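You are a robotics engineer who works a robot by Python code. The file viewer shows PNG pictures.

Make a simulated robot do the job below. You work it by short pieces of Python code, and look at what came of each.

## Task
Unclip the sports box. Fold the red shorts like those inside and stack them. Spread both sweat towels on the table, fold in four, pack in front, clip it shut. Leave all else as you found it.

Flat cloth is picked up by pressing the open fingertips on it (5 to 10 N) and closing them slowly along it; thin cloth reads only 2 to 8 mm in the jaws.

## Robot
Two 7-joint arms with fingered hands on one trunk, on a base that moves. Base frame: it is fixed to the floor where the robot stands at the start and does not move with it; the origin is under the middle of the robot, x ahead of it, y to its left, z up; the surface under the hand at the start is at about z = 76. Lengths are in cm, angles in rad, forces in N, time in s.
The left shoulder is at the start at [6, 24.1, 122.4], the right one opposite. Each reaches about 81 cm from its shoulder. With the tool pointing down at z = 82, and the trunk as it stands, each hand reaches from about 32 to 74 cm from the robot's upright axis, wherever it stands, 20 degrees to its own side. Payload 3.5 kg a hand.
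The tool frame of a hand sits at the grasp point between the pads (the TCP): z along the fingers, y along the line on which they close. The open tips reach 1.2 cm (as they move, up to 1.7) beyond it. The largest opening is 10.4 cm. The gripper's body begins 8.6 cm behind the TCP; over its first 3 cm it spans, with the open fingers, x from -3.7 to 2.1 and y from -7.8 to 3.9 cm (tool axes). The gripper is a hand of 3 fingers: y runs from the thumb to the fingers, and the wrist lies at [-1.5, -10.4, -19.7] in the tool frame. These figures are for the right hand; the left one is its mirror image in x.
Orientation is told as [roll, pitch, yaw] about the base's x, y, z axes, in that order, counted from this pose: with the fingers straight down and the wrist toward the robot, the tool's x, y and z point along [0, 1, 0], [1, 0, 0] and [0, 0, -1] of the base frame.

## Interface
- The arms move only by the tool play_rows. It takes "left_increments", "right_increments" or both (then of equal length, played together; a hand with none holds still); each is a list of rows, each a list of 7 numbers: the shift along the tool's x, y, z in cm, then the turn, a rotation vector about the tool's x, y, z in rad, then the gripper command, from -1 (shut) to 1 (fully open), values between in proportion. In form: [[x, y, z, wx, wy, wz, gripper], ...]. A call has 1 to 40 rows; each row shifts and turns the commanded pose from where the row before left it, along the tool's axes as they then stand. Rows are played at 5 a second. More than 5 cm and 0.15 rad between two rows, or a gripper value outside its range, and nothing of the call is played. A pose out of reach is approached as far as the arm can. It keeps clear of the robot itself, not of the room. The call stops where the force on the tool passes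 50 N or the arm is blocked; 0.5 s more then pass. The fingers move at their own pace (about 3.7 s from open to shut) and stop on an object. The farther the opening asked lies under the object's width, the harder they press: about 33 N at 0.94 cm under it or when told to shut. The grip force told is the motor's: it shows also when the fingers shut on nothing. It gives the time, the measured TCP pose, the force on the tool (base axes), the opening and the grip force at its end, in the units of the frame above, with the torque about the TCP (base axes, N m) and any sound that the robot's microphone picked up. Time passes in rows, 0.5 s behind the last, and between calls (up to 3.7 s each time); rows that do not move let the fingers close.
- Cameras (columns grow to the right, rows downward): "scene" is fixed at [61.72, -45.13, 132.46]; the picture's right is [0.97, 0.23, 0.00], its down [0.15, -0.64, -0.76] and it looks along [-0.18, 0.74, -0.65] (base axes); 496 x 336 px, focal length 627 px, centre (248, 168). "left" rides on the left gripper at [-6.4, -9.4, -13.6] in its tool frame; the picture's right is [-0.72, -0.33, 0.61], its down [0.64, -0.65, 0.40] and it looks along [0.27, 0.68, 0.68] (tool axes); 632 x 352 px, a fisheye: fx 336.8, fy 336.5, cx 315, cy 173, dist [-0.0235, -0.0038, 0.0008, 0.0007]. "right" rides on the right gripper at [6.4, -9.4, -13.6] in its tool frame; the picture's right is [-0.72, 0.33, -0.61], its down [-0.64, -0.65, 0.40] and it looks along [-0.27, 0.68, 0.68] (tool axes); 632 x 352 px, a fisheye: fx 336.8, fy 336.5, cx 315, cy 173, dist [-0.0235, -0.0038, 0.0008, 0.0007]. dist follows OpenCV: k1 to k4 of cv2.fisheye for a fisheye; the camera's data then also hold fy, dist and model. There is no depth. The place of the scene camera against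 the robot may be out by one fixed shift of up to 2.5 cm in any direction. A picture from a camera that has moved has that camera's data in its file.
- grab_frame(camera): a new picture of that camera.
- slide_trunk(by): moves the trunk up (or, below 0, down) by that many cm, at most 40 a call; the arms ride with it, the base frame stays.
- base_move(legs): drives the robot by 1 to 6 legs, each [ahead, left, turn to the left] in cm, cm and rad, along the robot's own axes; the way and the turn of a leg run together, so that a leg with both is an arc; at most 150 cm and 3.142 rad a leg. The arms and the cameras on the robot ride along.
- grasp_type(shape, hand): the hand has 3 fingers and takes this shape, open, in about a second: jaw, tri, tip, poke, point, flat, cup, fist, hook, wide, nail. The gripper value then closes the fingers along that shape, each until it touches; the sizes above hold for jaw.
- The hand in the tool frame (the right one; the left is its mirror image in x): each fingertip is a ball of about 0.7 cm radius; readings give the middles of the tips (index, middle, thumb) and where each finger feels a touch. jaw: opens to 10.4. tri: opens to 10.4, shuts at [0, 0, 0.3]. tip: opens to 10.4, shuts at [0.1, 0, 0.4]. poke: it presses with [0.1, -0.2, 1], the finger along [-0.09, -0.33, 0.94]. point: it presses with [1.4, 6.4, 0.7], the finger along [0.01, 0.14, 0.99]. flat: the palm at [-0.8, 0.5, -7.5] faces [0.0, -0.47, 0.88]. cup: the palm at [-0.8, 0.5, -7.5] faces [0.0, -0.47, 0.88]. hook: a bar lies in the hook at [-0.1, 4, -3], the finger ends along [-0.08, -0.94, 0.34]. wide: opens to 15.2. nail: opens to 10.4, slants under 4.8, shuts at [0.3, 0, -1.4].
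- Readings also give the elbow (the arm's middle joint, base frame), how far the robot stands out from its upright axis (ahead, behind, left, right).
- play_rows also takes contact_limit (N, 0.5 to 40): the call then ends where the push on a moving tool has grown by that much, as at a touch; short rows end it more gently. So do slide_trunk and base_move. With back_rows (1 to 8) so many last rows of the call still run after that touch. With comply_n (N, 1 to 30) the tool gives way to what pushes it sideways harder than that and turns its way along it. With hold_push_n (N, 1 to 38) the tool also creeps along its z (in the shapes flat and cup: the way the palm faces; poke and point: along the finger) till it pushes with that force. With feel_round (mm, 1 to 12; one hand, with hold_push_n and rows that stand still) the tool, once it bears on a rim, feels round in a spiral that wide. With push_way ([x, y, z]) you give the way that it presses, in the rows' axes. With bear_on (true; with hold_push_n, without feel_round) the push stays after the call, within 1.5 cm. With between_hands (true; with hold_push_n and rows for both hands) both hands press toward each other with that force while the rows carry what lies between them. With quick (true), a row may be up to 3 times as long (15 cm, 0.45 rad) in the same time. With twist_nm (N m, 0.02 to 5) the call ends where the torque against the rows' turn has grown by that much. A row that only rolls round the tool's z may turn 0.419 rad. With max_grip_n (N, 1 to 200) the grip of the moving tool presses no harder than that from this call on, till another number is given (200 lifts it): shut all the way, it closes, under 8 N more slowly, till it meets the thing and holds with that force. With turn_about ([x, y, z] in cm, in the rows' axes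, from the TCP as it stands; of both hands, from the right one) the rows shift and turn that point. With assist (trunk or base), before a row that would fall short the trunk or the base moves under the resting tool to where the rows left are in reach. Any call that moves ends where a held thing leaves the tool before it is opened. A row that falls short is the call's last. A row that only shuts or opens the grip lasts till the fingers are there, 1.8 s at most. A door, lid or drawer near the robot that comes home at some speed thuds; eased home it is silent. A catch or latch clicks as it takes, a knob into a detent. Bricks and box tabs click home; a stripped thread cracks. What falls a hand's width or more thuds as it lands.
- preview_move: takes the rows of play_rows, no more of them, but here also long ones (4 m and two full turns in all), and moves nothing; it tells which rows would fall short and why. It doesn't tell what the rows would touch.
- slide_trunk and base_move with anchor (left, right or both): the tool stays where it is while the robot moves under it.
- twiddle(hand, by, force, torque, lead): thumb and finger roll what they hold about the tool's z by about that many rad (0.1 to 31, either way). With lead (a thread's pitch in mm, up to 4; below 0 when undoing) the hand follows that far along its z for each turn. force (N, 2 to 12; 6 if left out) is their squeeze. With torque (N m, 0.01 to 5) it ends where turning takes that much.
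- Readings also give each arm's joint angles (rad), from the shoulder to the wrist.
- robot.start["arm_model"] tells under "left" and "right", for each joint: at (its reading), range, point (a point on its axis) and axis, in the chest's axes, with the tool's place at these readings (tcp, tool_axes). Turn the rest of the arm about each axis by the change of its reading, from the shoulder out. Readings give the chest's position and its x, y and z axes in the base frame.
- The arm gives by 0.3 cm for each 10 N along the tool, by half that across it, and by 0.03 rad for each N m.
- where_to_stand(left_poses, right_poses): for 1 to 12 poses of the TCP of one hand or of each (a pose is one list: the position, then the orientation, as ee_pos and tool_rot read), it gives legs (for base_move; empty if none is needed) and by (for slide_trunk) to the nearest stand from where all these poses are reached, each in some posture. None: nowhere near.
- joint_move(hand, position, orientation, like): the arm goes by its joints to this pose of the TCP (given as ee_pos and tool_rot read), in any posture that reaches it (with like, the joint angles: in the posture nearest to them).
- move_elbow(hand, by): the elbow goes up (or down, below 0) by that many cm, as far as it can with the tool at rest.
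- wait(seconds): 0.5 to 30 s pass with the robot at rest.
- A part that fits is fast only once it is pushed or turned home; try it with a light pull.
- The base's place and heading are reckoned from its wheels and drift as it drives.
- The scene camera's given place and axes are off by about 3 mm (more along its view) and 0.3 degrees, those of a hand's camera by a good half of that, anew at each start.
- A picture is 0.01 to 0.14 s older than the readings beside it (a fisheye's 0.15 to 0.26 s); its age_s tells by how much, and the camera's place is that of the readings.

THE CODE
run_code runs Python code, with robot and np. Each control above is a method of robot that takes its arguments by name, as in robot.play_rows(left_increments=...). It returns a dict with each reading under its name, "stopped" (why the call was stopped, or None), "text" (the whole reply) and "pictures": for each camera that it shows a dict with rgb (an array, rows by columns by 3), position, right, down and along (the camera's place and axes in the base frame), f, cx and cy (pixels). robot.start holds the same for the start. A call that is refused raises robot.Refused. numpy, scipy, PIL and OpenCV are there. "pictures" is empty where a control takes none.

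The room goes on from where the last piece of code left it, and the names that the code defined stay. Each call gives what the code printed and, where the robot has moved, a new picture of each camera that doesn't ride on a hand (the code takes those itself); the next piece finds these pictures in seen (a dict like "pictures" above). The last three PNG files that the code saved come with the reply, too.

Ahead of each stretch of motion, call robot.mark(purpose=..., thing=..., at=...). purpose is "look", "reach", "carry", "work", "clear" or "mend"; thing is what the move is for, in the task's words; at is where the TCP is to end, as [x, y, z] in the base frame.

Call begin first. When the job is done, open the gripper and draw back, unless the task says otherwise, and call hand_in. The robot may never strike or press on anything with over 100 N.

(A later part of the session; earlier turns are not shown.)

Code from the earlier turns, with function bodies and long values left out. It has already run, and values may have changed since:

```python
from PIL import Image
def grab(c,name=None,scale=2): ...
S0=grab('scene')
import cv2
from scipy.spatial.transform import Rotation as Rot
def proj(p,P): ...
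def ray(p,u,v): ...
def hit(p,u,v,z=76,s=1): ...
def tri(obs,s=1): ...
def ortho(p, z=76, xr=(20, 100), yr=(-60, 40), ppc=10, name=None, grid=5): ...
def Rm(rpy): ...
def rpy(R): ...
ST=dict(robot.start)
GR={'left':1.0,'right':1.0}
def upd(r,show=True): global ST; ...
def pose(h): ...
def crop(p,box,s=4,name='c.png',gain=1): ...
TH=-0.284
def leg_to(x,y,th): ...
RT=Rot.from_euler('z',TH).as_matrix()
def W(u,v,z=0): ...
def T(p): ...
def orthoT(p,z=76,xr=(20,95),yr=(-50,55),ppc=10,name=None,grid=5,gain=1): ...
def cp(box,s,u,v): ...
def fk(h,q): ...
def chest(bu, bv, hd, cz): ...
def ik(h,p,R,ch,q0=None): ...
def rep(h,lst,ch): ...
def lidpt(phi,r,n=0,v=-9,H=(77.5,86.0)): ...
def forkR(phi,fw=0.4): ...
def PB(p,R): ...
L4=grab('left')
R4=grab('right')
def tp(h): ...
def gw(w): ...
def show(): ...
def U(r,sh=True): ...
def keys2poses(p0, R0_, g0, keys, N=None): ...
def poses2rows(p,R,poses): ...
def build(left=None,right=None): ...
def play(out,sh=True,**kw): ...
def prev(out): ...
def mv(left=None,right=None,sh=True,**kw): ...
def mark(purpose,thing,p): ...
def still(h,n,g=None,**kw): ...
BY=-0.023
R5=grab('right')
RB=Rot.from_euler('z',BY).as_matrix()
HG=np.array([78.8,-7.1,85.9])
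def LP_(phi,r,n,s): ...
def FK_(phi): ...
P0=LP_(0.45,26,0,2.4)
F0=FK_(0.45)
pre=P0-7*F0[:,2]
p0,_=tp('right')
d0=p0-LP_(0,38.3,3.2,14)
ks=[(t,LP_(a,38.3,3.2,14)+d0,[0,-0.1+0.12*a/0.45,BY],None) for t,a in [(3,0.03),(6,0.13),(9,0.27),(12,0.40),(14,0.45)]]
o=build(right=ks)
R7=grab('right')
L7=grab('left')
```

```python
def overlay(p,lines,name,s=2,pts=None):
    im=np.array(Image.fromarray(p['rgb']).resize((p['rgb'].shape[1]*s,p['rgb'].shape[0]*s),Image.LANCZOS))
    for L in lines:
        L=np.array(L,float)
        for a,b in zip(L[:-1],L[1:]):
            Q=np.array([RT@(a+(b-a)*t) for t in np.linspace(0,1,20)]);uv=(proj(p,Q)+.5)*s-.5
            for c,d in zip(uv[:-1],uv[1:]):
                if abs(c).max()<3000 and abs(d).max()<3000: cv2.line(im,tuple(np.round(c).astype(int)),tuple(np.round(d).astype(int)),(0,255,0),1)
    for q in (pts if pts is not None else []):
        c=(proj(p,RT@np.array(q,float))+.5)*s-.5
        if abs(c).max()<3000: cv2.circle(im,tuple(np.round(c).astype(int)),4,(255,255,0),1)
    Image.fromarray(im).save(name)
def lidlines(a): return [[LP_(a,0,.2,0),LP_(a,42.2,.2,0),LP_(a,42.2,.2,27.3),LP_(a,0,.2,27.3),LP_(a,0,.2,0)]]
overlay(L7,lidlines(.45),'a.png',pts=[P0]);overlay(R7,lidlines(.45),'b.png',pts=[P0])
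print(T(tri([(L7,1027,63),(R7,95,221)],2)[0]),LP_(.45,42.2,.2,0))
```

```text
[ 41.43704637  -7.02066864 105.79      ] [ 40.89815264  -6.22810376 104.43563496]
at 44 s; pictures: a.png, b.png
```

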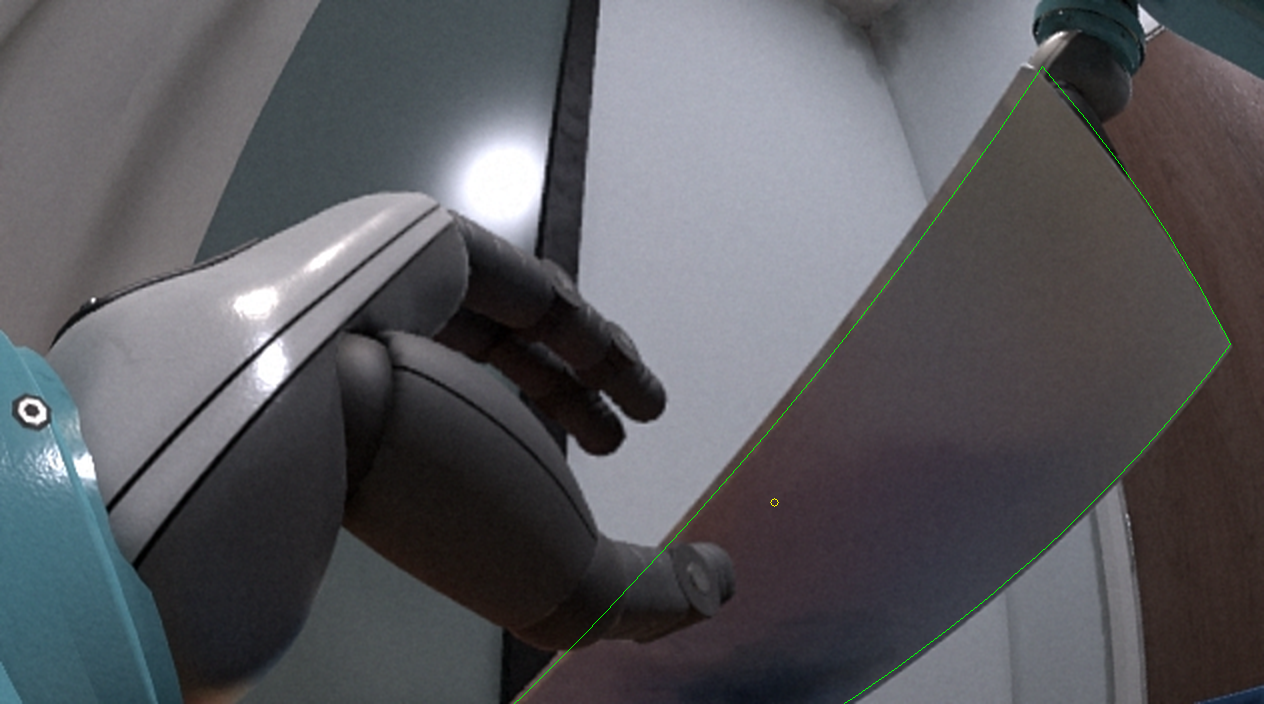

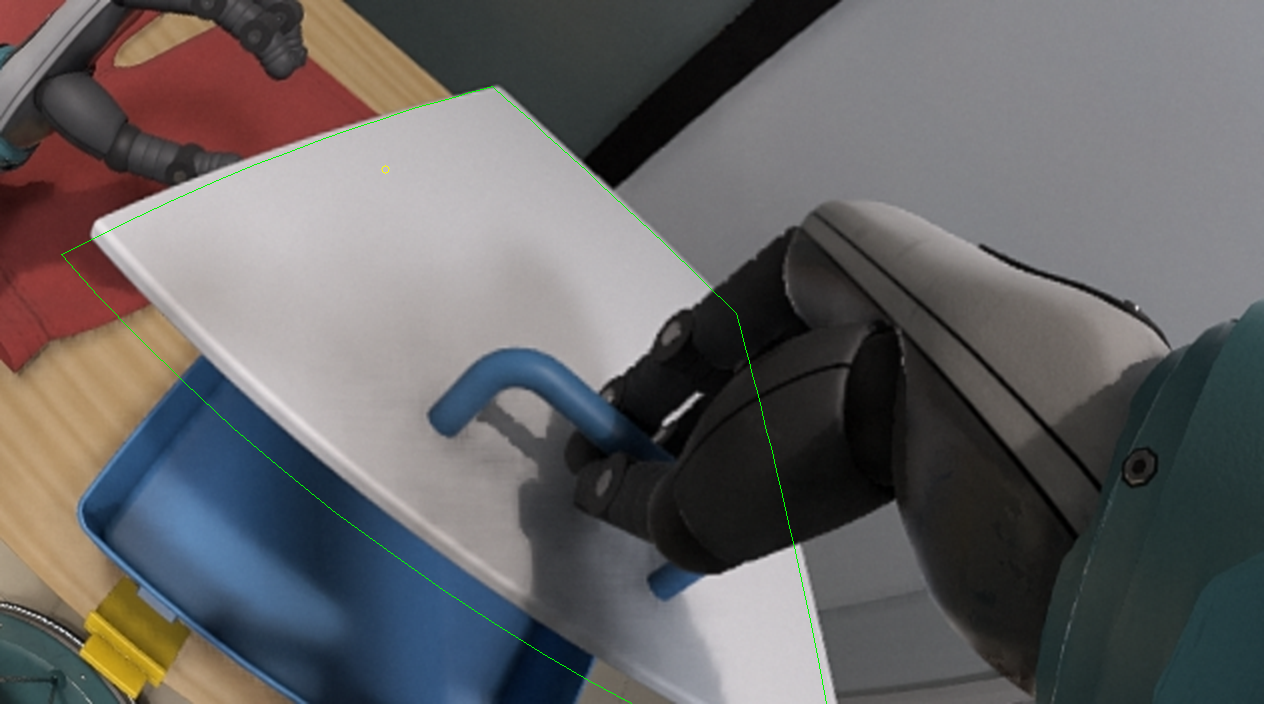

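```python
P0=LP_(0.46,26,0,2.6)
mark('reach','lid of the sports box',P0)
r=mv(left=[(6,P0,FK_(0.45),gw(4))])
r=still('left',2,gw(0.9))
print(ST['left_fingertips'])
mark('clear','lid handle of the sports box',[34,-26,108])
r=still('right',2,gw(3.0))
L8=grab('left')
```

```text
t 45.3 stopped: None
  left [55.45 -9.24 97.46] [-1.58 -1.12  0.34] F [-0.5  1.5  1.4] w 4.11 gf 0.1
  right [ 45.46 -20.14 104.72] [-0.    0.02 -0.03] F [ 2.5  0.  -3. ] w 0.0 gf 25.1
  | right_touch: [[0.83, 0.6, -1.13], [-1.0, 0.08, -0.26], [0.04, -0.22, -0.45]]
  | left joints allow a turn about the tool's z of: [3.316, -1.047]
t 47.3 stopped: None
  left [55.45 -9.21 97.5 ] [-1.58 -1.12  0.34] F [0.1 1.4 2.5] w 1.04 gf 4.3
  right [ 45.44 -20.14 104.69] [-0.    0.02 -0.03] F [ 1.9  0.4 -3.4] w 0.0 gf 24.7
  | left_mean force: [0.16, 1.32, 1.83]
  | left_touch: [[-0.64, 0.3, 0.27], [1.13, 0.37, 0.2], [-0.1, -0.28, 0.22]]
  | right_mean force: [2.11, -0.48, -3.05]
  | right_touch: [[0.79, 0.62, -1.04], [-1.01, 0.09, -0.27], [0.1, -0.19, -0.5]]
  | left joints allow a turn about the tool's z of: [3.316, -1.047]
[[-0.59, 0.74, 0.3], [1.14, 1.03, 0.24], [-0.11, -0.86, 0.08]]
t 49.2 stopped: stopped in row 2 (left hand): the held thing left the tool; the commanded pose is now the measured one
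  left [55.38 -9.17 97.46] [-1.58 -1.12  0.34] F [-1.6  2.9  0. ] w 0.59 gf 0.1
  right [ 45.37 -20.07 104.77] [-0.    0.02 -0.03] F [-0.2  0.1 -0.2] w 3.07 gf 0.2
  | left_mean force: [-0.32, 2.62, 1.18]
  | left_touch: [-, -, [0.02, -0.78, 0.54]]
  | right_mean force: [0.23, -0.36, -1.16]
  | right joints allow a turn about the tool's z of: [0.524, -2.269]
  | stopped in row 2 (left hand): the held thing left the tool; the commanded pose is now the measured one
at 49 s; pictures: scene, left.png
```

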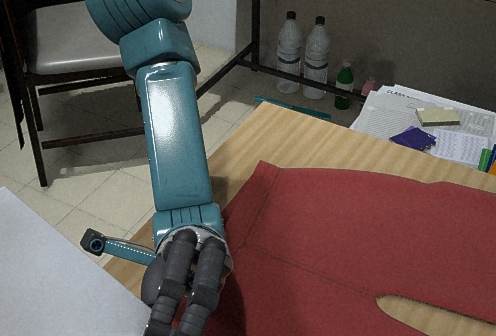

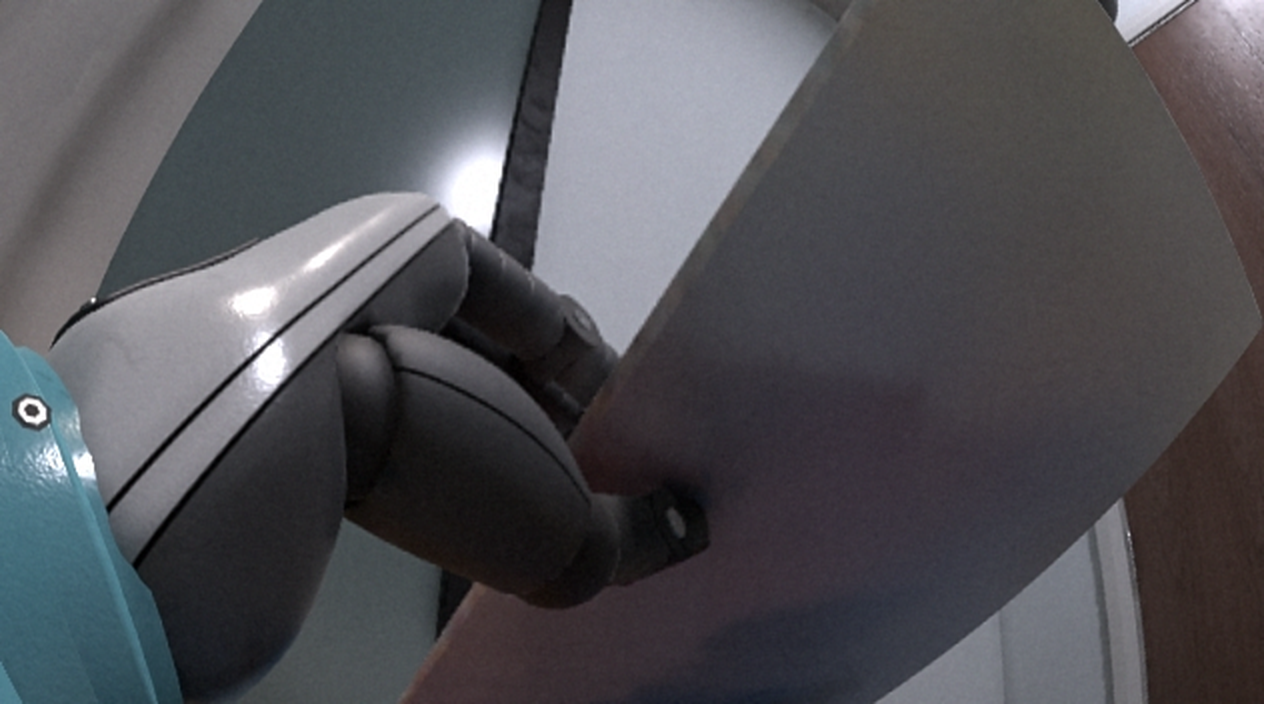

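```python
o=build(right=[(3,[45.8,-20.2,108],None,gw(3.2)),(9,[34,-25,110],[0,0.0,BY],1)])
prev(o);play(o,sh=False)
GR['left']=gw(1.2)
ks=[(t,LP_(a,25.5,0.1,2.7),FK_(a),None) for t,a in [(3,0.56),(6,0.8),(9,1.05),(12,1.3),(15,1.5),(17,1.57)]]
o=build(left=ks);prev(o)
mark('work','lid of the sports box',ks[-1][1])
r=play(o)
L8=grab('left');R8=grab('right')
```

```text
PREVIEW 9 every row is in reach
right fingertips at the last pose, as now bent (base frame): [[27.9, -33.6, 109.6], [27.4, -35.3, 109.7], [23.4, -32.9, 109.7]]
  | left_touch: [-, -, [0.08, -0.61, 0.22]]
  | right joints allow a turn about the tool's z of: [1.745, -4.014]
PREVIEW 17 every row is in reach
left fingertips at the last pose, as now bent (base frame): [[74.1, -31.6, 112.0], [74.2, -31.6, 110.3], [71.8, -32.0, 111.4]]
t 55.8 stopped: None
  left [ 78.83  -9.8  111.43] [-1.57  0.    0.49] F [-0.7  0.5  0.7] w 1.07 gf 0.0
  right [ 34.02 -25.06 109.95] [-0.    0.   -0.03] F [ 0.1  0.1 -0.1] w 9.66 gf 0.0
  | left joints allow a turn about the tool's z of: [1.047, -2.094]
at 57 s; pictures: scene, left.png, right.png
```

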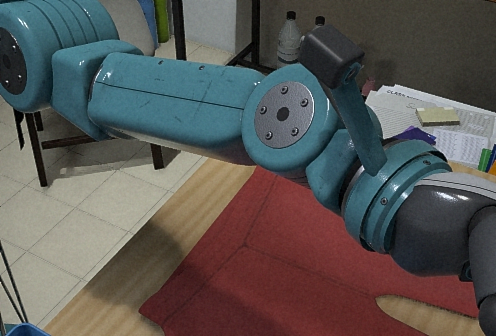

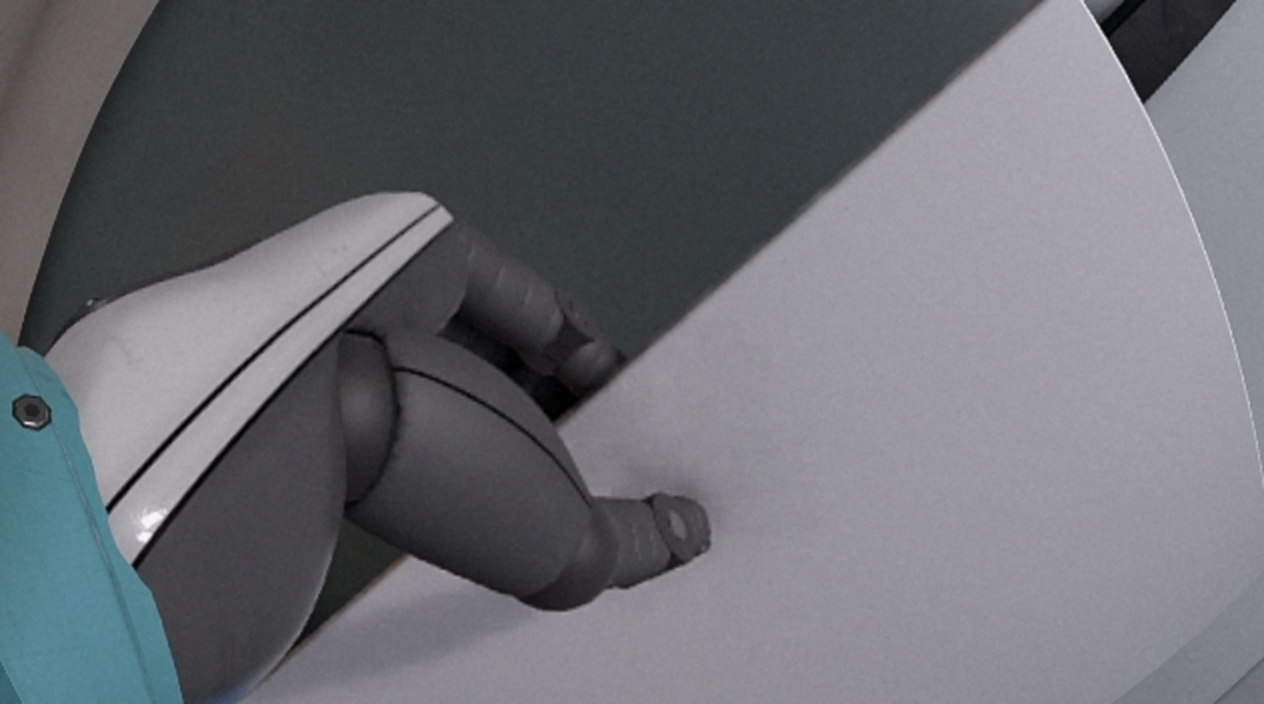

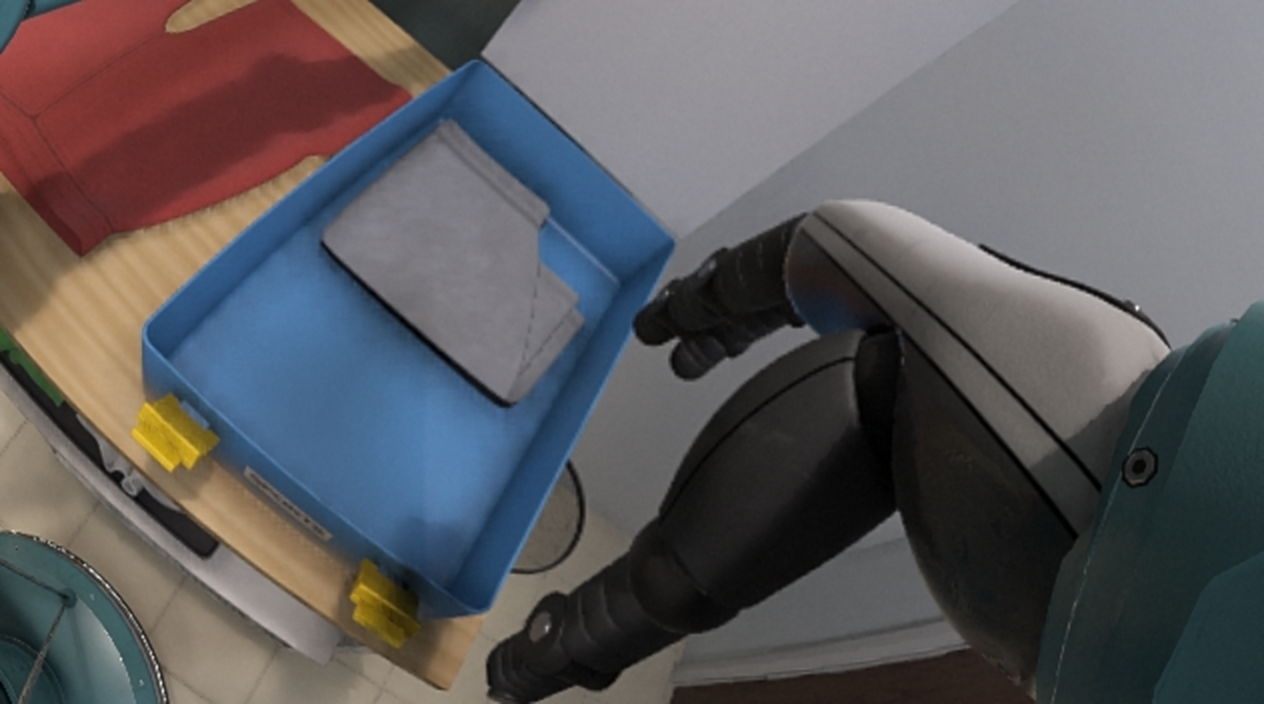

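```python
ks=[(t,LP_(a,25.5,0.1,2.7),FK_(a),None) for t,a in [(4,1.66),(8,1.75),(12,1.84)]]
o=build(left=ks);prev(o)
r=play(o,contact_limit=3.5)
p,_=tp('left');d=RB.T@(p-HG);print('phi',np.arctan2(d[2],-d[0]))
R8=grab('right')
orthoT(R8,78,xr=(33,82),yr=(-38,-2),ppc=22,name='a.png',gain=1.3)
crop(R8,(150,45,310,215),6,'b.png',gain=1.4)
```

```text
PREVIEW 12 every row is in reach
left fingertips at the last pose, as now bent (base frame): [[80.9, -33.6, 110.7], [80.4, -33.7, 109.1], [78.2, -34.1, 110.8]]
t 62.5 stopped: stopped in row 11 (left hand): the force on the tool changed by as much as was asked; the commanded pose now lies on the row's line, as far along as the tool got
  left [ 83.9   -9.92 110.9 ] [-1.57  0.21  0.52] F [-0.5  1.4  1.7] w 0.93 gf 0.0
  right [ 34.   -25.05 109.98] [-0.    0.   -0.03] F [-0.1  0.1  0. ] w 9.66 gf 0.1
  | left_touch: [-, -, [0.0, -0.78, 0.76]]
  | left joints allow a turn about the tool's z of: [0.698, -1.222]
  | stopped in row 11 (left hand): the force on the tool changed by as much as was asked; the commanded pose now lies on the row's line, as far along as the tool got
phi 1.7744731350824512
at 63 s; pictures: scene, right.png, a.png, b.png
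```

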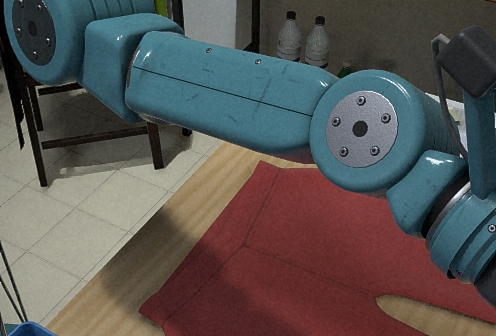

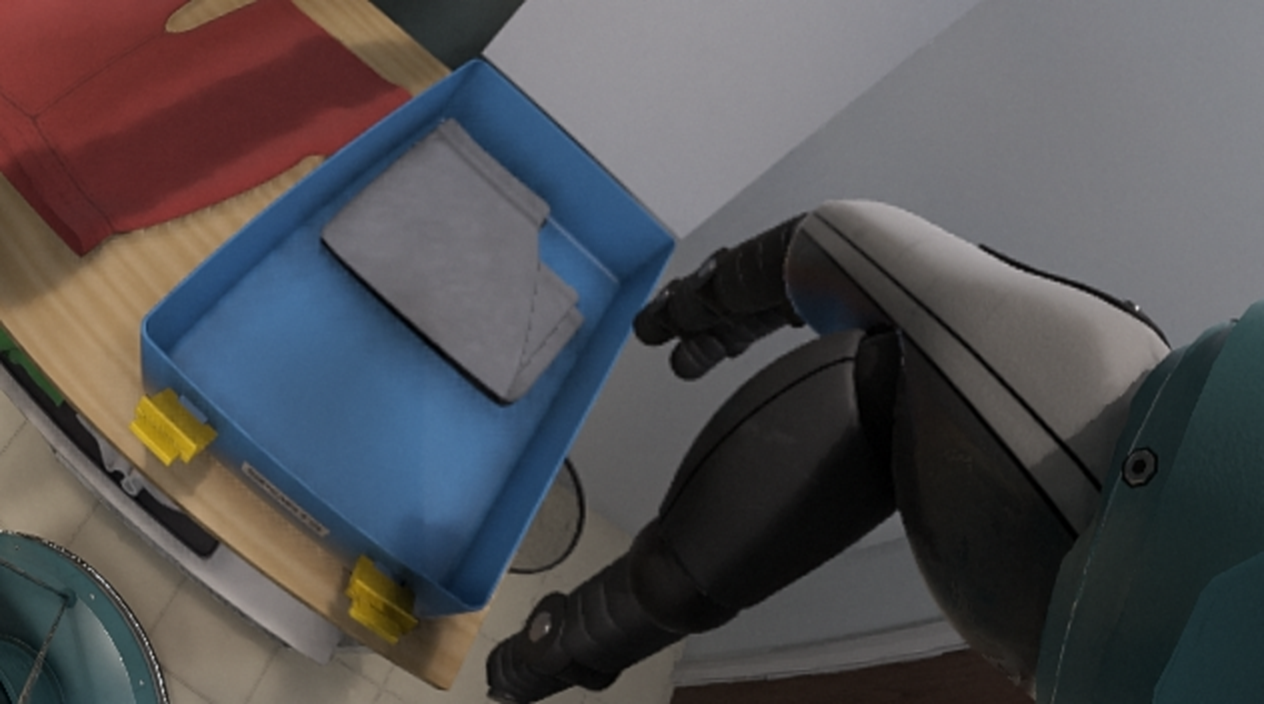

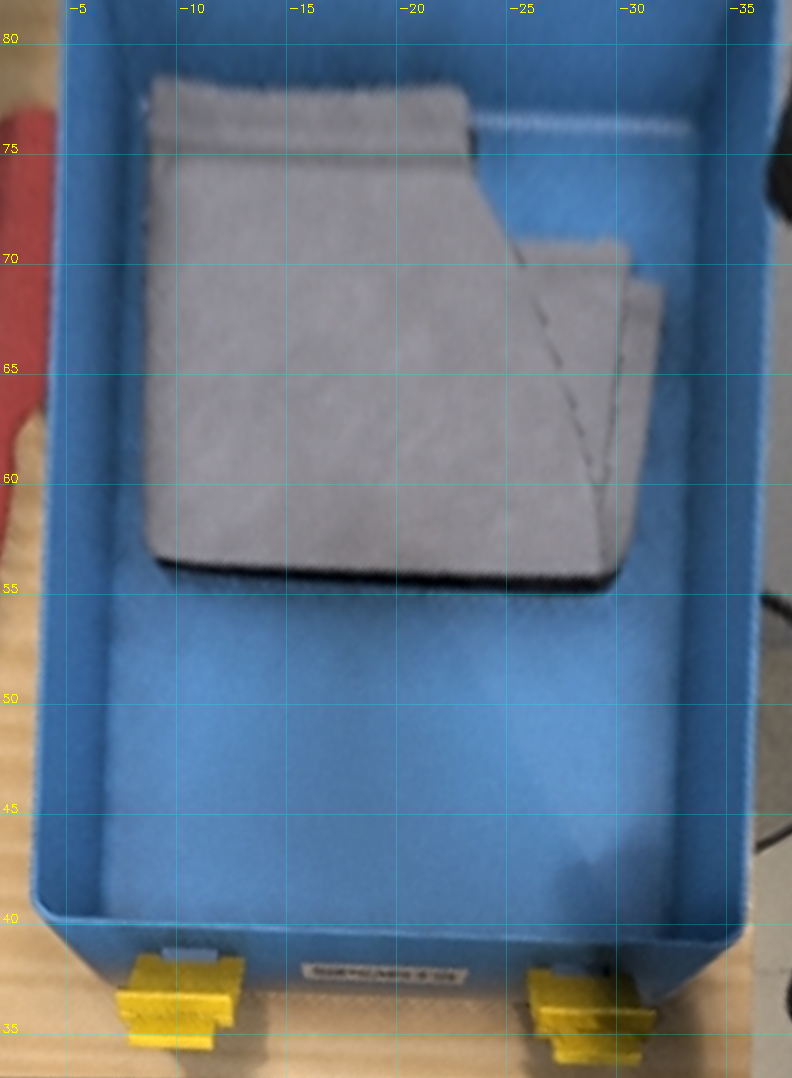

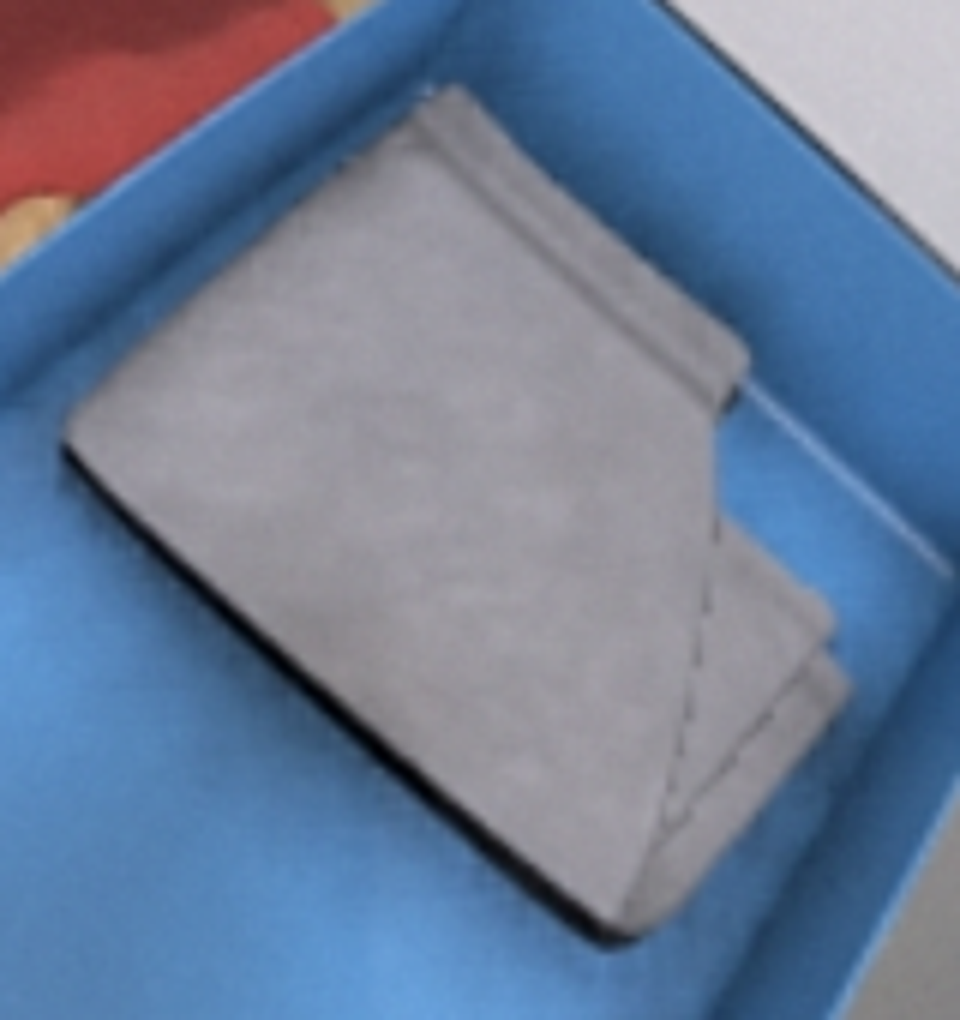

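```python
p,R=tp('left')
mark('clear','lid of the sports box',[58,14,108])
still('left',1,gw(4),sh=False)
o=build(left=[(3,p-R[:,2]*5+np.array([-.5,0,0]),None,gw(4)),(8,[72,6,111],Rot.from_rotvec(0.35*Rot.from_matrix(Rm([0,-.1,-.42])@R.T).as_rotvec()).as_matrix()@R,gw(5)),(18,[56,6,108],[0,-.1,-.42],None)])
prev(o);r=play(o)
print(ST['chest position'],ST['chest axes'],ST['robot x, y, heading'],ST['left_elbow'])
R9=grab('right');L9=grab('left')
orthoT(L9,79.5,xr=(33,82),yr=(-38,-2),ppc=22,name='a.png',gain=1.3);
```

```text
| left_mean force: [0.1, 1.83, 1.56]
  | right_mean force: [-0.19, 0.05, 0.1]
  | left joints allow a turn about the tool's z of: [0.698, -1.222]
PREVIEW 22 every row is in reach
left fingertips at the last pose, as now bent (base frame): [[57.1, -12.2, 107.9], [58.2, -10.9, 107.9], [53.3, -8.2, 107.5]]
t 69.7 stopped: None
  left [ 55.96   6.   108.09] [ 0.   -0.1  -0.42] F [-0.9 -0.4  0.8] w 4.81 gf 0.2
  right [ 34.02 -25.05 109.97] [-0.    0.   -0.03] F [ 0.4  0.5 -0.3] w 9.66 gf 0.0
  | left joints allow a turn about the tool's z of: [3.84, -1.92]
[2.86, -5.17, 128.58] [[0.7564, -0.65, -0.0725], [0.6517, 0.7584, 0.0], [0.055, -0.0473, 0.9974]] [0.84, -3.43, -0.715] [44.0, 24.3, 114.7]
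at 71 s; pictures: scene, right.png, left.png, a.png
```

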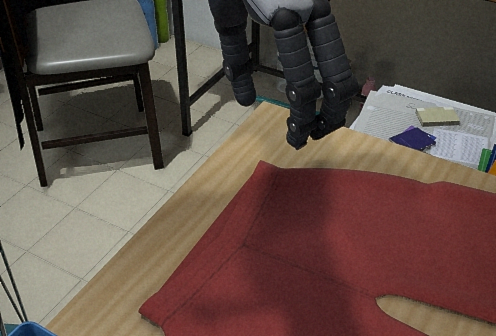

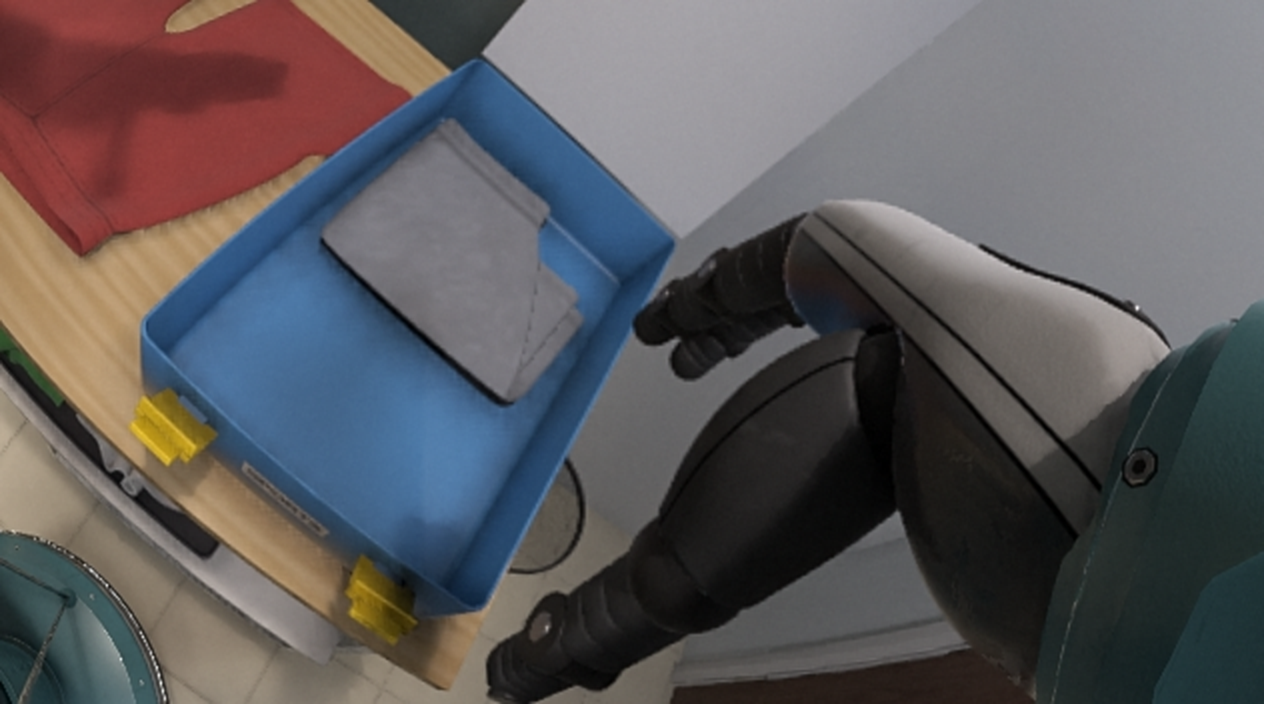

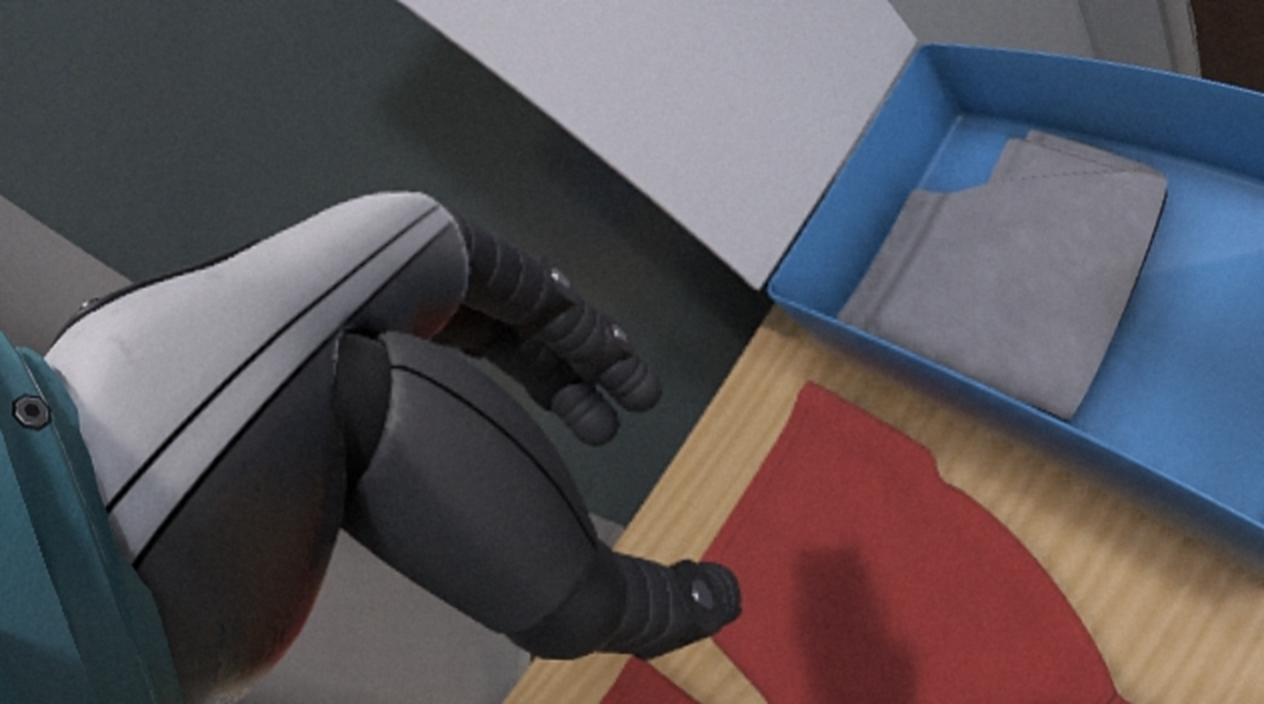

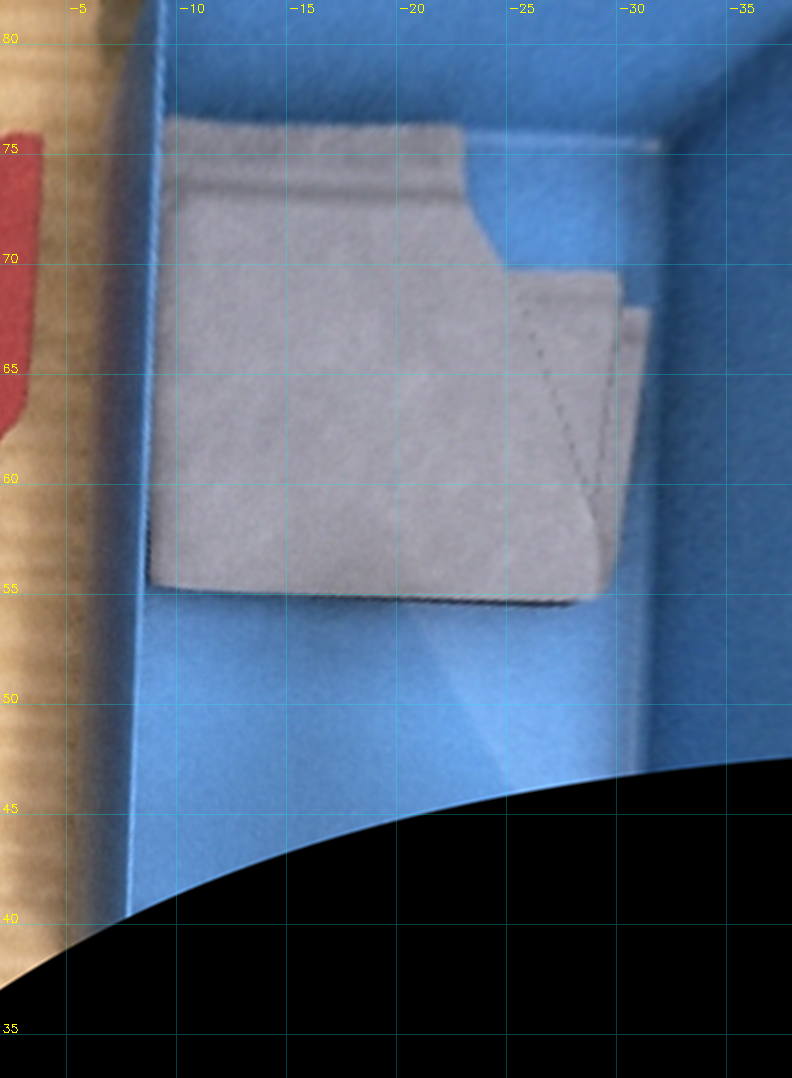

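```python
crop(L9,(405,50,600,220),6,'a.png',gain=1.6);crop(R9,(150,45,310,215),6,'b.png',gain=1.6)
for nm,a,b in [('wb R',(913,190),(550,210)),('hem1',(1007,139),(577,297)),('hem2',(1029,130),(583,318)),('fold R',(1166,177),(508,398)),('fold L',(1072,417),(322,235)),('box BR',(925,44),(675,242)),('box BL',(767,293),(475,59)),('floor BR',(961,113),(619,281)),('red hem R',(808,381),(412,97))]:
    X,e=tri([(L9,*a),(R9,*b)],2);print(nm,T(X).round(1),e)
```

```text
wb R [ 76.6 -23.1  79. ] [0.07, 0.07]
hem1 [ 69.9 -30.3  78.9] [0.19, 0.19]
hem2 [ 68.3 -31.9  78.8] [0.14, 0.14]
fold R [ 54.9 -29.2  79.8] [0.07, 0.07]
fold L [55.5 -9.2 79.6] [0.21, 0.21]
box BR [ 76.9 -33.9  86.3] [0.09, 0.09]
box BL [78.7 -7.4 85.4] [0.11, 0.11]
floor BR [ 76.4 -33.5  78.1] [0.08, 0.08]
red hem R [77.5 -4.3 77.4] [0.06, 0.06]
at 71 s; pictures: a.png, b.png
```

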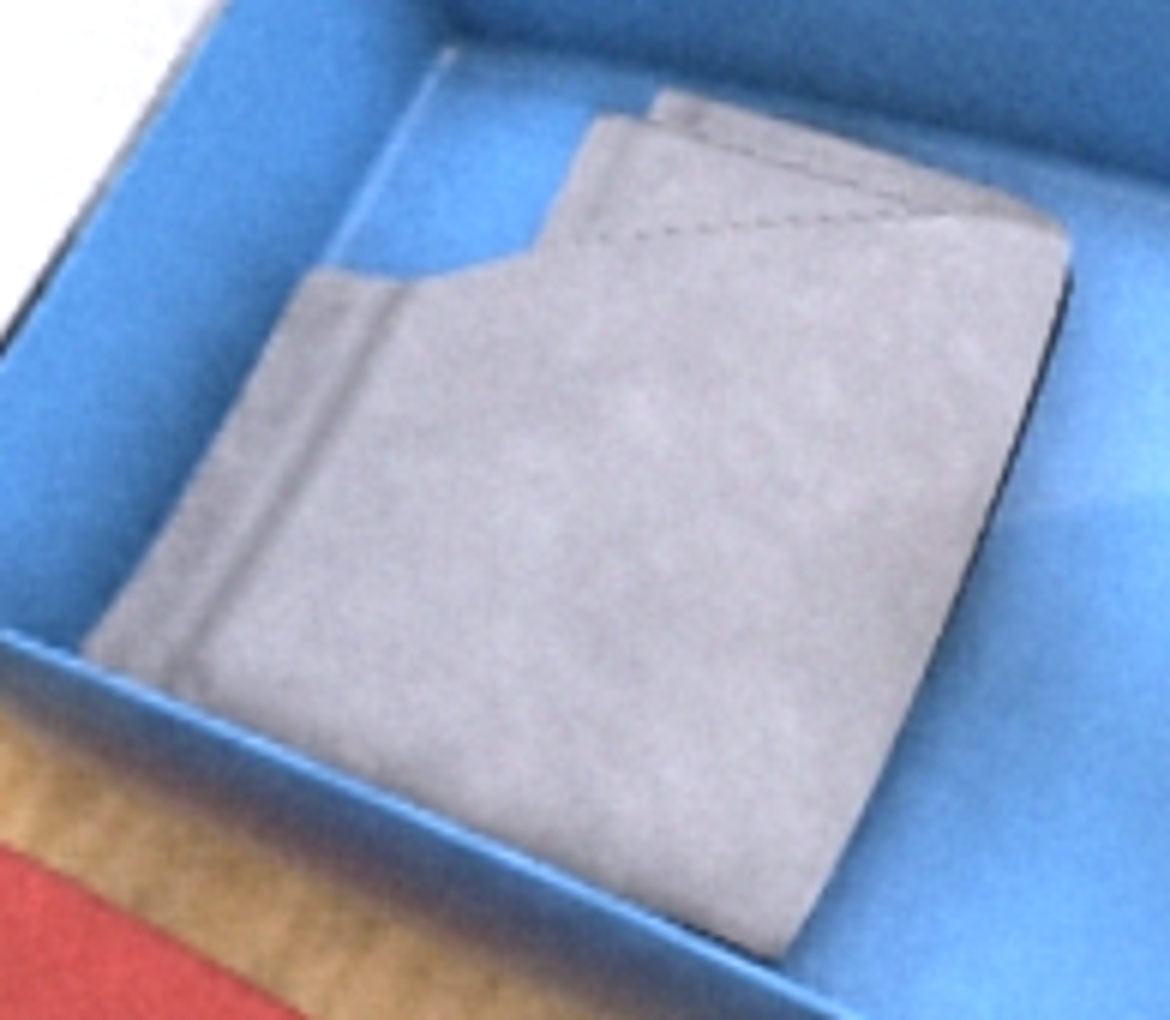

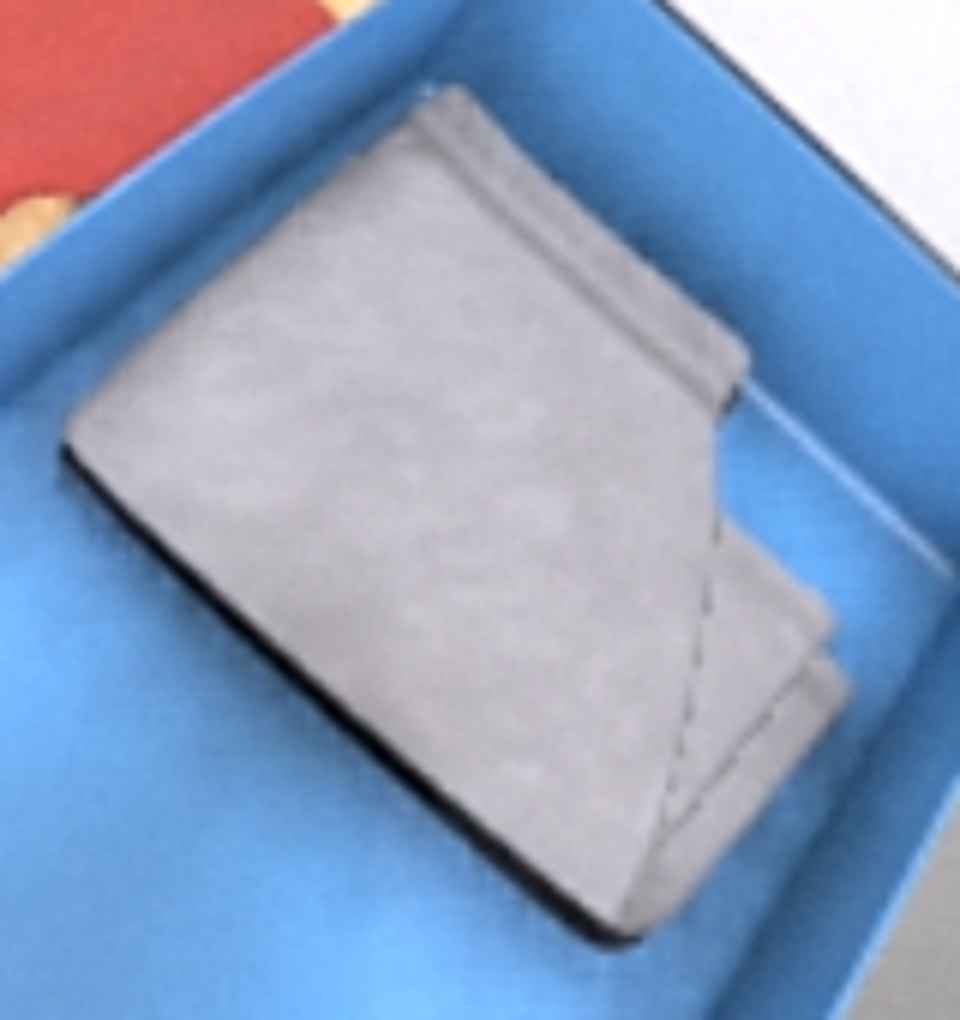

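```python
def chest(bu,bv,hd,cz):
    pt=np.interp(cz,[90,105,112,122.6,128.6,146.6,170],[0.5,0.28,0.2,0.112,0.0726,0.0105,0]);cx=36.3*np.sin(pt)
    Rz=Rot.from_euler('z',hd).as_matrix()
    return np.array([bu,bv,0])+Rz@np.array([cx,0,cz]),Rz@Rot.from_euler('y',pt).as_matrix()
def spheres(h,p,R,pts=None):
    sx=1 if h=='right' else -1;S=[]
    for q,r in [((0,0,-1),1.8),((0,0,-4.5),3.2),((-.5*sx,-1.5,-8.5),4.3),((-1*sx,-5,-13),4.3),((-1.5*sx,-10.4,-19.7),5),((6.4*sx,-9.4,-13.6),2.3),((3*sx,-8.5,-14.5),1.5)]:
        S.append([*(p+R@np.array(q)),r])
    if pts is not None:
        for t in np.linspace(0,1,6):
            S.append([*(pts[5]+(pts[3]-pts[5])*t),4.5]);S.append([*(pts[3]+(pts[1]-pts[3])*t),5])
    return np.array(S)
def gap(A,B): return (np.linalg.norm(A[:,None,:3]-B[None,:,:3],axis=2)-A[:,None,3]-B[None,:,3]).min()
def YP(yaw,pitch=0,roll=0):
    # roll and pitch in the hand's own heading, then yaw
    return Rm([roll,pitch,yaw])
def evalplan(b,seq,verbose=True):
    ch=chest(*b);ql=qr=None;out=[]
    for nm,(pl,Rl),(pr,Rr) in seq:
        pl=np.array(pl,float);pr=np.array(pr,float)
        ql,el,a=ik('left',pl,Rl,ch,ql);qr,er,c=ik('right',pr,Rr,ch,qr)
        g=gap(spheres('left',pl,Rl,a),spheres('right',pr,Rr,c));dl=np.linalg.norm(a[5]-a[1]);dr=np.linalg.norm(c[5]-c[1])
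        out.append((el,er,dl,dr,g))
        if verbose: print('  ',nm,'err %.1f %.1f d %.0f %.0f gap %.1f'%(el,er,dl,dr,g),'elL',a[3].round(0),'elR',c[3].round(0),ql.round(1),qr.round(1))
    return np.array(out)
seq=[('pick',([76.5,42.5,77.2],YP(0)),([43.5,32,77.2],YP(1.3))),
     ('q1',([76,39,91],YP(-.1,-.2)),([43.5,32,85],YP(1.3))),
     ('top',([76,23,97],YP(-.2,-.3)),([43.5,23,88],YP(1.3,-.1))),
     ('q3',([76,8,90],YP(-.3,-.4)),([43.5,15,85],YP(1.3,-.3))),
     ('end',([76,1,79],YP(-.4,-.5)),([43.5,10,79],YP(1.3,-.5)))]
for b in [(3,13,-.35,114),(3,16,-.3,112),(3,12,-.25,110),(3,26,-.2,116)]:
    print(b);evalplan(b,seq)
```

```text
(3, 13, -0.35, 114)
   pick err 0.0 3.2 d 51 51 gap 12.7 elL [39. 50. 98.] elR [28. -7. 98.] [ 0.7  0.9 -0.4  1.2  0.7 -1.   0.3] [ 1.1 -0.4 -1.6  1.2  1.  -0.9 -0.1]
   q1 err 0.0 3.0 d 44 50 gap 12.6 elL [ 38.  53. 101.] elR [ 31.  -8. 104.] [ 0.7  1.  -0.2  1.6  0.7 -1.1  0.5] [ 1.4 -0.4 -1.6  1.3  1.2 -0.9  0. ]
   top err 0.0 0.0 d 42 46 gap 11.6 elL [43. 45. 99.] elR [ 32. -15. 105.] [ 1.   0.7 -0.4  1.7  0.5 -1.3  0.6] [ 1.4 -0.1 -1.5  1.5  1.2 -0.9  0. ]
   q3 err 0.0 0.0 d 45 42 gap 8.7 elL [43. 35. 95.] elR [ 27. -25. 100.] [ 1.   0.4 -0.6  1.6  0.1 -1.1  0.7] [ 1.3  0.2 -1.5  1.7  1.3 -0.7 -0.2]
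   end err 0.0 0.0 d 51 44 gap 8.1 elL [40. 30. 92.] elR [ 20. -28.  93.] [ 0.9  0.2 -0.7  1.2 -0.2 -0.7  0.8] [ 1.   0.4 -1.3  1.7  1.6 -0.6 -0.9]
(3, 16, -0.3, 112)
   pick err 0.0 0.0 d 50 51 gap 13.1 elL [39. 52. 95.] elR [28. -3. 94.] [ 0.8  0.8 -0.4  1.3  0.6 -1.1  0.4] [ 1.  -0.4 -1.3  1.2  0.9 -1.1 -0.2]
   q1 err 0.0 0.0 d 44 49 gap 12.6 elL [39. 54. 98.] elR [31. -3. 98.] [ 0.9  0.9 -0.3  1.6  0.7 -1.2  0.5] [ 1.2 -0.4 -1.3  1.3  1.  -1.2 -0.1]
   top err 0.0 0.0 d 43 43 gap 11.7 elL [45. 45. 98.] elR [ 31. -13.  96.] [ 1.1  0.6 -0.5  1.7  0.4 -1.4  0.6] [ 1.2 -0.1 -1.2  1.7  1.1 -1.3 -0.1]
   q3 err 0.0 0.0 d 47 39 gap 9.0 elL [44. 36. 95.] elR [ 24. -22.  92.] [ 1.1  0.3 -0.7  1.5  0.1 -1.2  0.7] [ 1.   0.3 -1.1  1.9  1.2 -1.  -0.3]
   end err 0.0 0.0 d 53 41 gap 8.3 elL [41. 31. 92.] elR [ 17. -24.  88.] [ 1.   0.1 -0.8  1.1 -0.2 -0.7  0.9] [ 0.7  0.4 -0.9  1.8  1.5 -0.9 -0.9]
(3, 12, -0.25, 110)
   pick err 0.0 1.0 d 50 51 gap 11.4 elL [39. 50. 94.] elR [33. -6. 97.] [ 0.9  0.8 -0.4  1.3  0.7 -1.1  0.3] [ 1.3 -0.4 -1.6  1.2  1.1 -0.9  0.1]
   q1 err 0.0 0.9 d 44 49 gap 10.9 elL [38. 52. 97.] elR [ 36.  -7. 104.] [ 0.9  0.9 -0.3  1.6  0.7 -1.2  0.4] [ 1.6 -0.4 -1.6  1.3  1.3 -0.9  0.2]
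   top err 0.0 0.0 d 43 43 gap 10.6 elL [44. 44. 97.] elR [ 36. -17. 104.] [ 1.2  0.6 -0.5  1.7  0.5 -1.4  0.5] [ 1.6 -0.1 -1.5  1.7  1.2 -0.9  0.2]
   q3 err 0.0 0.0 d 45 38 gap 8.4 elL [44. 35. 93.] elR [ 32. -27. 100.] [ 1.1  0.3 -0.7  1.5  0.2 -1.2  0.7] [ 1.5  0.3 -1.5  1.9  1.2 -0.7  0.1]
   end err 0.0 0.0 d 50 38 gap 7.9 elL [41. 31. 89.] elR [ 26. -32.  95.] [ 1.   0.2 -0.8  1.3 -0.1 -0.8  0.8] [ 1.2  0.5 -1.5  1.9  1.5 -0.4 -0.5]
(3, 26, -0.2, 116)
   pick err 0.0 0.0 d 54 46 gap 15.1 elL [40. 54. 98.] elR [28. -2. 95.] [ 1.   0.4 -0.6  1.   0.4 -1.   0.5] [ 0.9  0.1 -1.3  1.5  0.9 -1.1 -0.2]
   q1 err 0.0 0.0 d 47 43 gap 14.1 elL [ 40.  57. 100.] elR [30. -3. 97.] [ 1.   0.5 -0.6  1.4  0.4 -1.2  0.6] [ 1.1  0.  -1.2  1.7  1.  -1.3 -0.1]
   top err 0.0 0.0 d 50 38 gap 12.9 elL [ 43.  46. 103.] elR [ 27. -11.  97.] [ 1.2  0.2 -0.7  1.3  0.2 -1.3  0.6] [ 1.   0.3 -1.   1.9  1.1 -1.2 -0.2]
   q3 err 0.0 0.0 d 57 38 gap 10.0 elL [ 40.  35. 105.] elR [ 19. -18.  96.] [ 1.3 -0.2 -0.9  0.7 -0.  -0.8  0.8] [ 0.8  0.6 -0.9  1.9  1.4 -1.  -0.6]
   end err 4.7 0.0 d 58 43 gap 8.7 elL [ 37.  30. 104.] elR [ 13. -17.  93.] [ 1.2 -0.4 -1.2  0.2 -0.4 -0.4  1.5] [ 0.5  0.6 -0.6  1.7  1.7 -1.  -1.2]
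at 71 s; pictures: none, as the robot has not moved
```

```python
b=W(3,17.5)
lg=leg_to(b[0],b[1],TH-0.27);print(lg)
mark('reach','red shorts',[55,34,92])
r=U(robot.base_move(legs=[lg]));print(ST['robot x, y, heading'],T([*ST['robot x, y, heading'][:2],0]))
def G(c): return robot.grab_frame(camera=c)['pictures'][c]
La=G('left');Ra=G('right')
r=U(robot.slide_trunk(by=-15));print(ST['chest position'],ST['chest axes'],ST['stands out'],T(ST['left_elbow']),T(ST['right_elbow']))
Lb=G('left');Rb=G('right');Sb=G('scene')
kw=dict(xr=(30,90),yr=(-12,52),ppc=12)
Image.fromarray(np.hstack([orthoT(La,76.3,**kw),orthoT(Ra,76.3,**kw)])).save('a.png')
Image.fromarray(np.hstack([orthoT(Lb,76.3,**kw),orthoT(Rb,76.3,**kw)])).save('b.png')
orthoT(S0,76.3,name='c.png',**kw);
```

```text
[-5.907432354870238, 19.751930367230106, 0.16099999999999992]
t 73.2 stopped: None
  left [ 55.09  35.12 108.08] [ 0.   -0.1  -0.26] F [-0.4  0.4 -0.2] w 4.81 gf 0.0
  right [ 38.36   0.99 109.98] [-0.    0.    0.13] F [0.1 0.3 0. ] w 9.66 gf 0.0
[7.87, 15.83, -0.545] [ 3.11921735 17.40104259  0.        ]
t 76.5 stopped: None
  left [55.12 35.14 93.19] [ 0.   -0.1  -0.26] F [-0.6 -0.1  0.4] w 4.81 gf 0.0
  right [38.34  0.98 95.01] [-0.   -0.    0.13] F [-0.1  0.8  0. ] w 9.66 gf 0.0
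[13.7, 12.42, 113.6] [[0.8369, -0.5132, -0.1903], [0.5228, 0.8525, 0.0001], [0.1622, -0.0996, 0.9817]] [52.0, 24.0, 58.0, 42.0] [ 31.55520857  62.13049824 100.1       ] [ 25.88102978 -24.42667185  98.3       ]
at 78 s; pictures: scene, a.png, b.png, c.png
```

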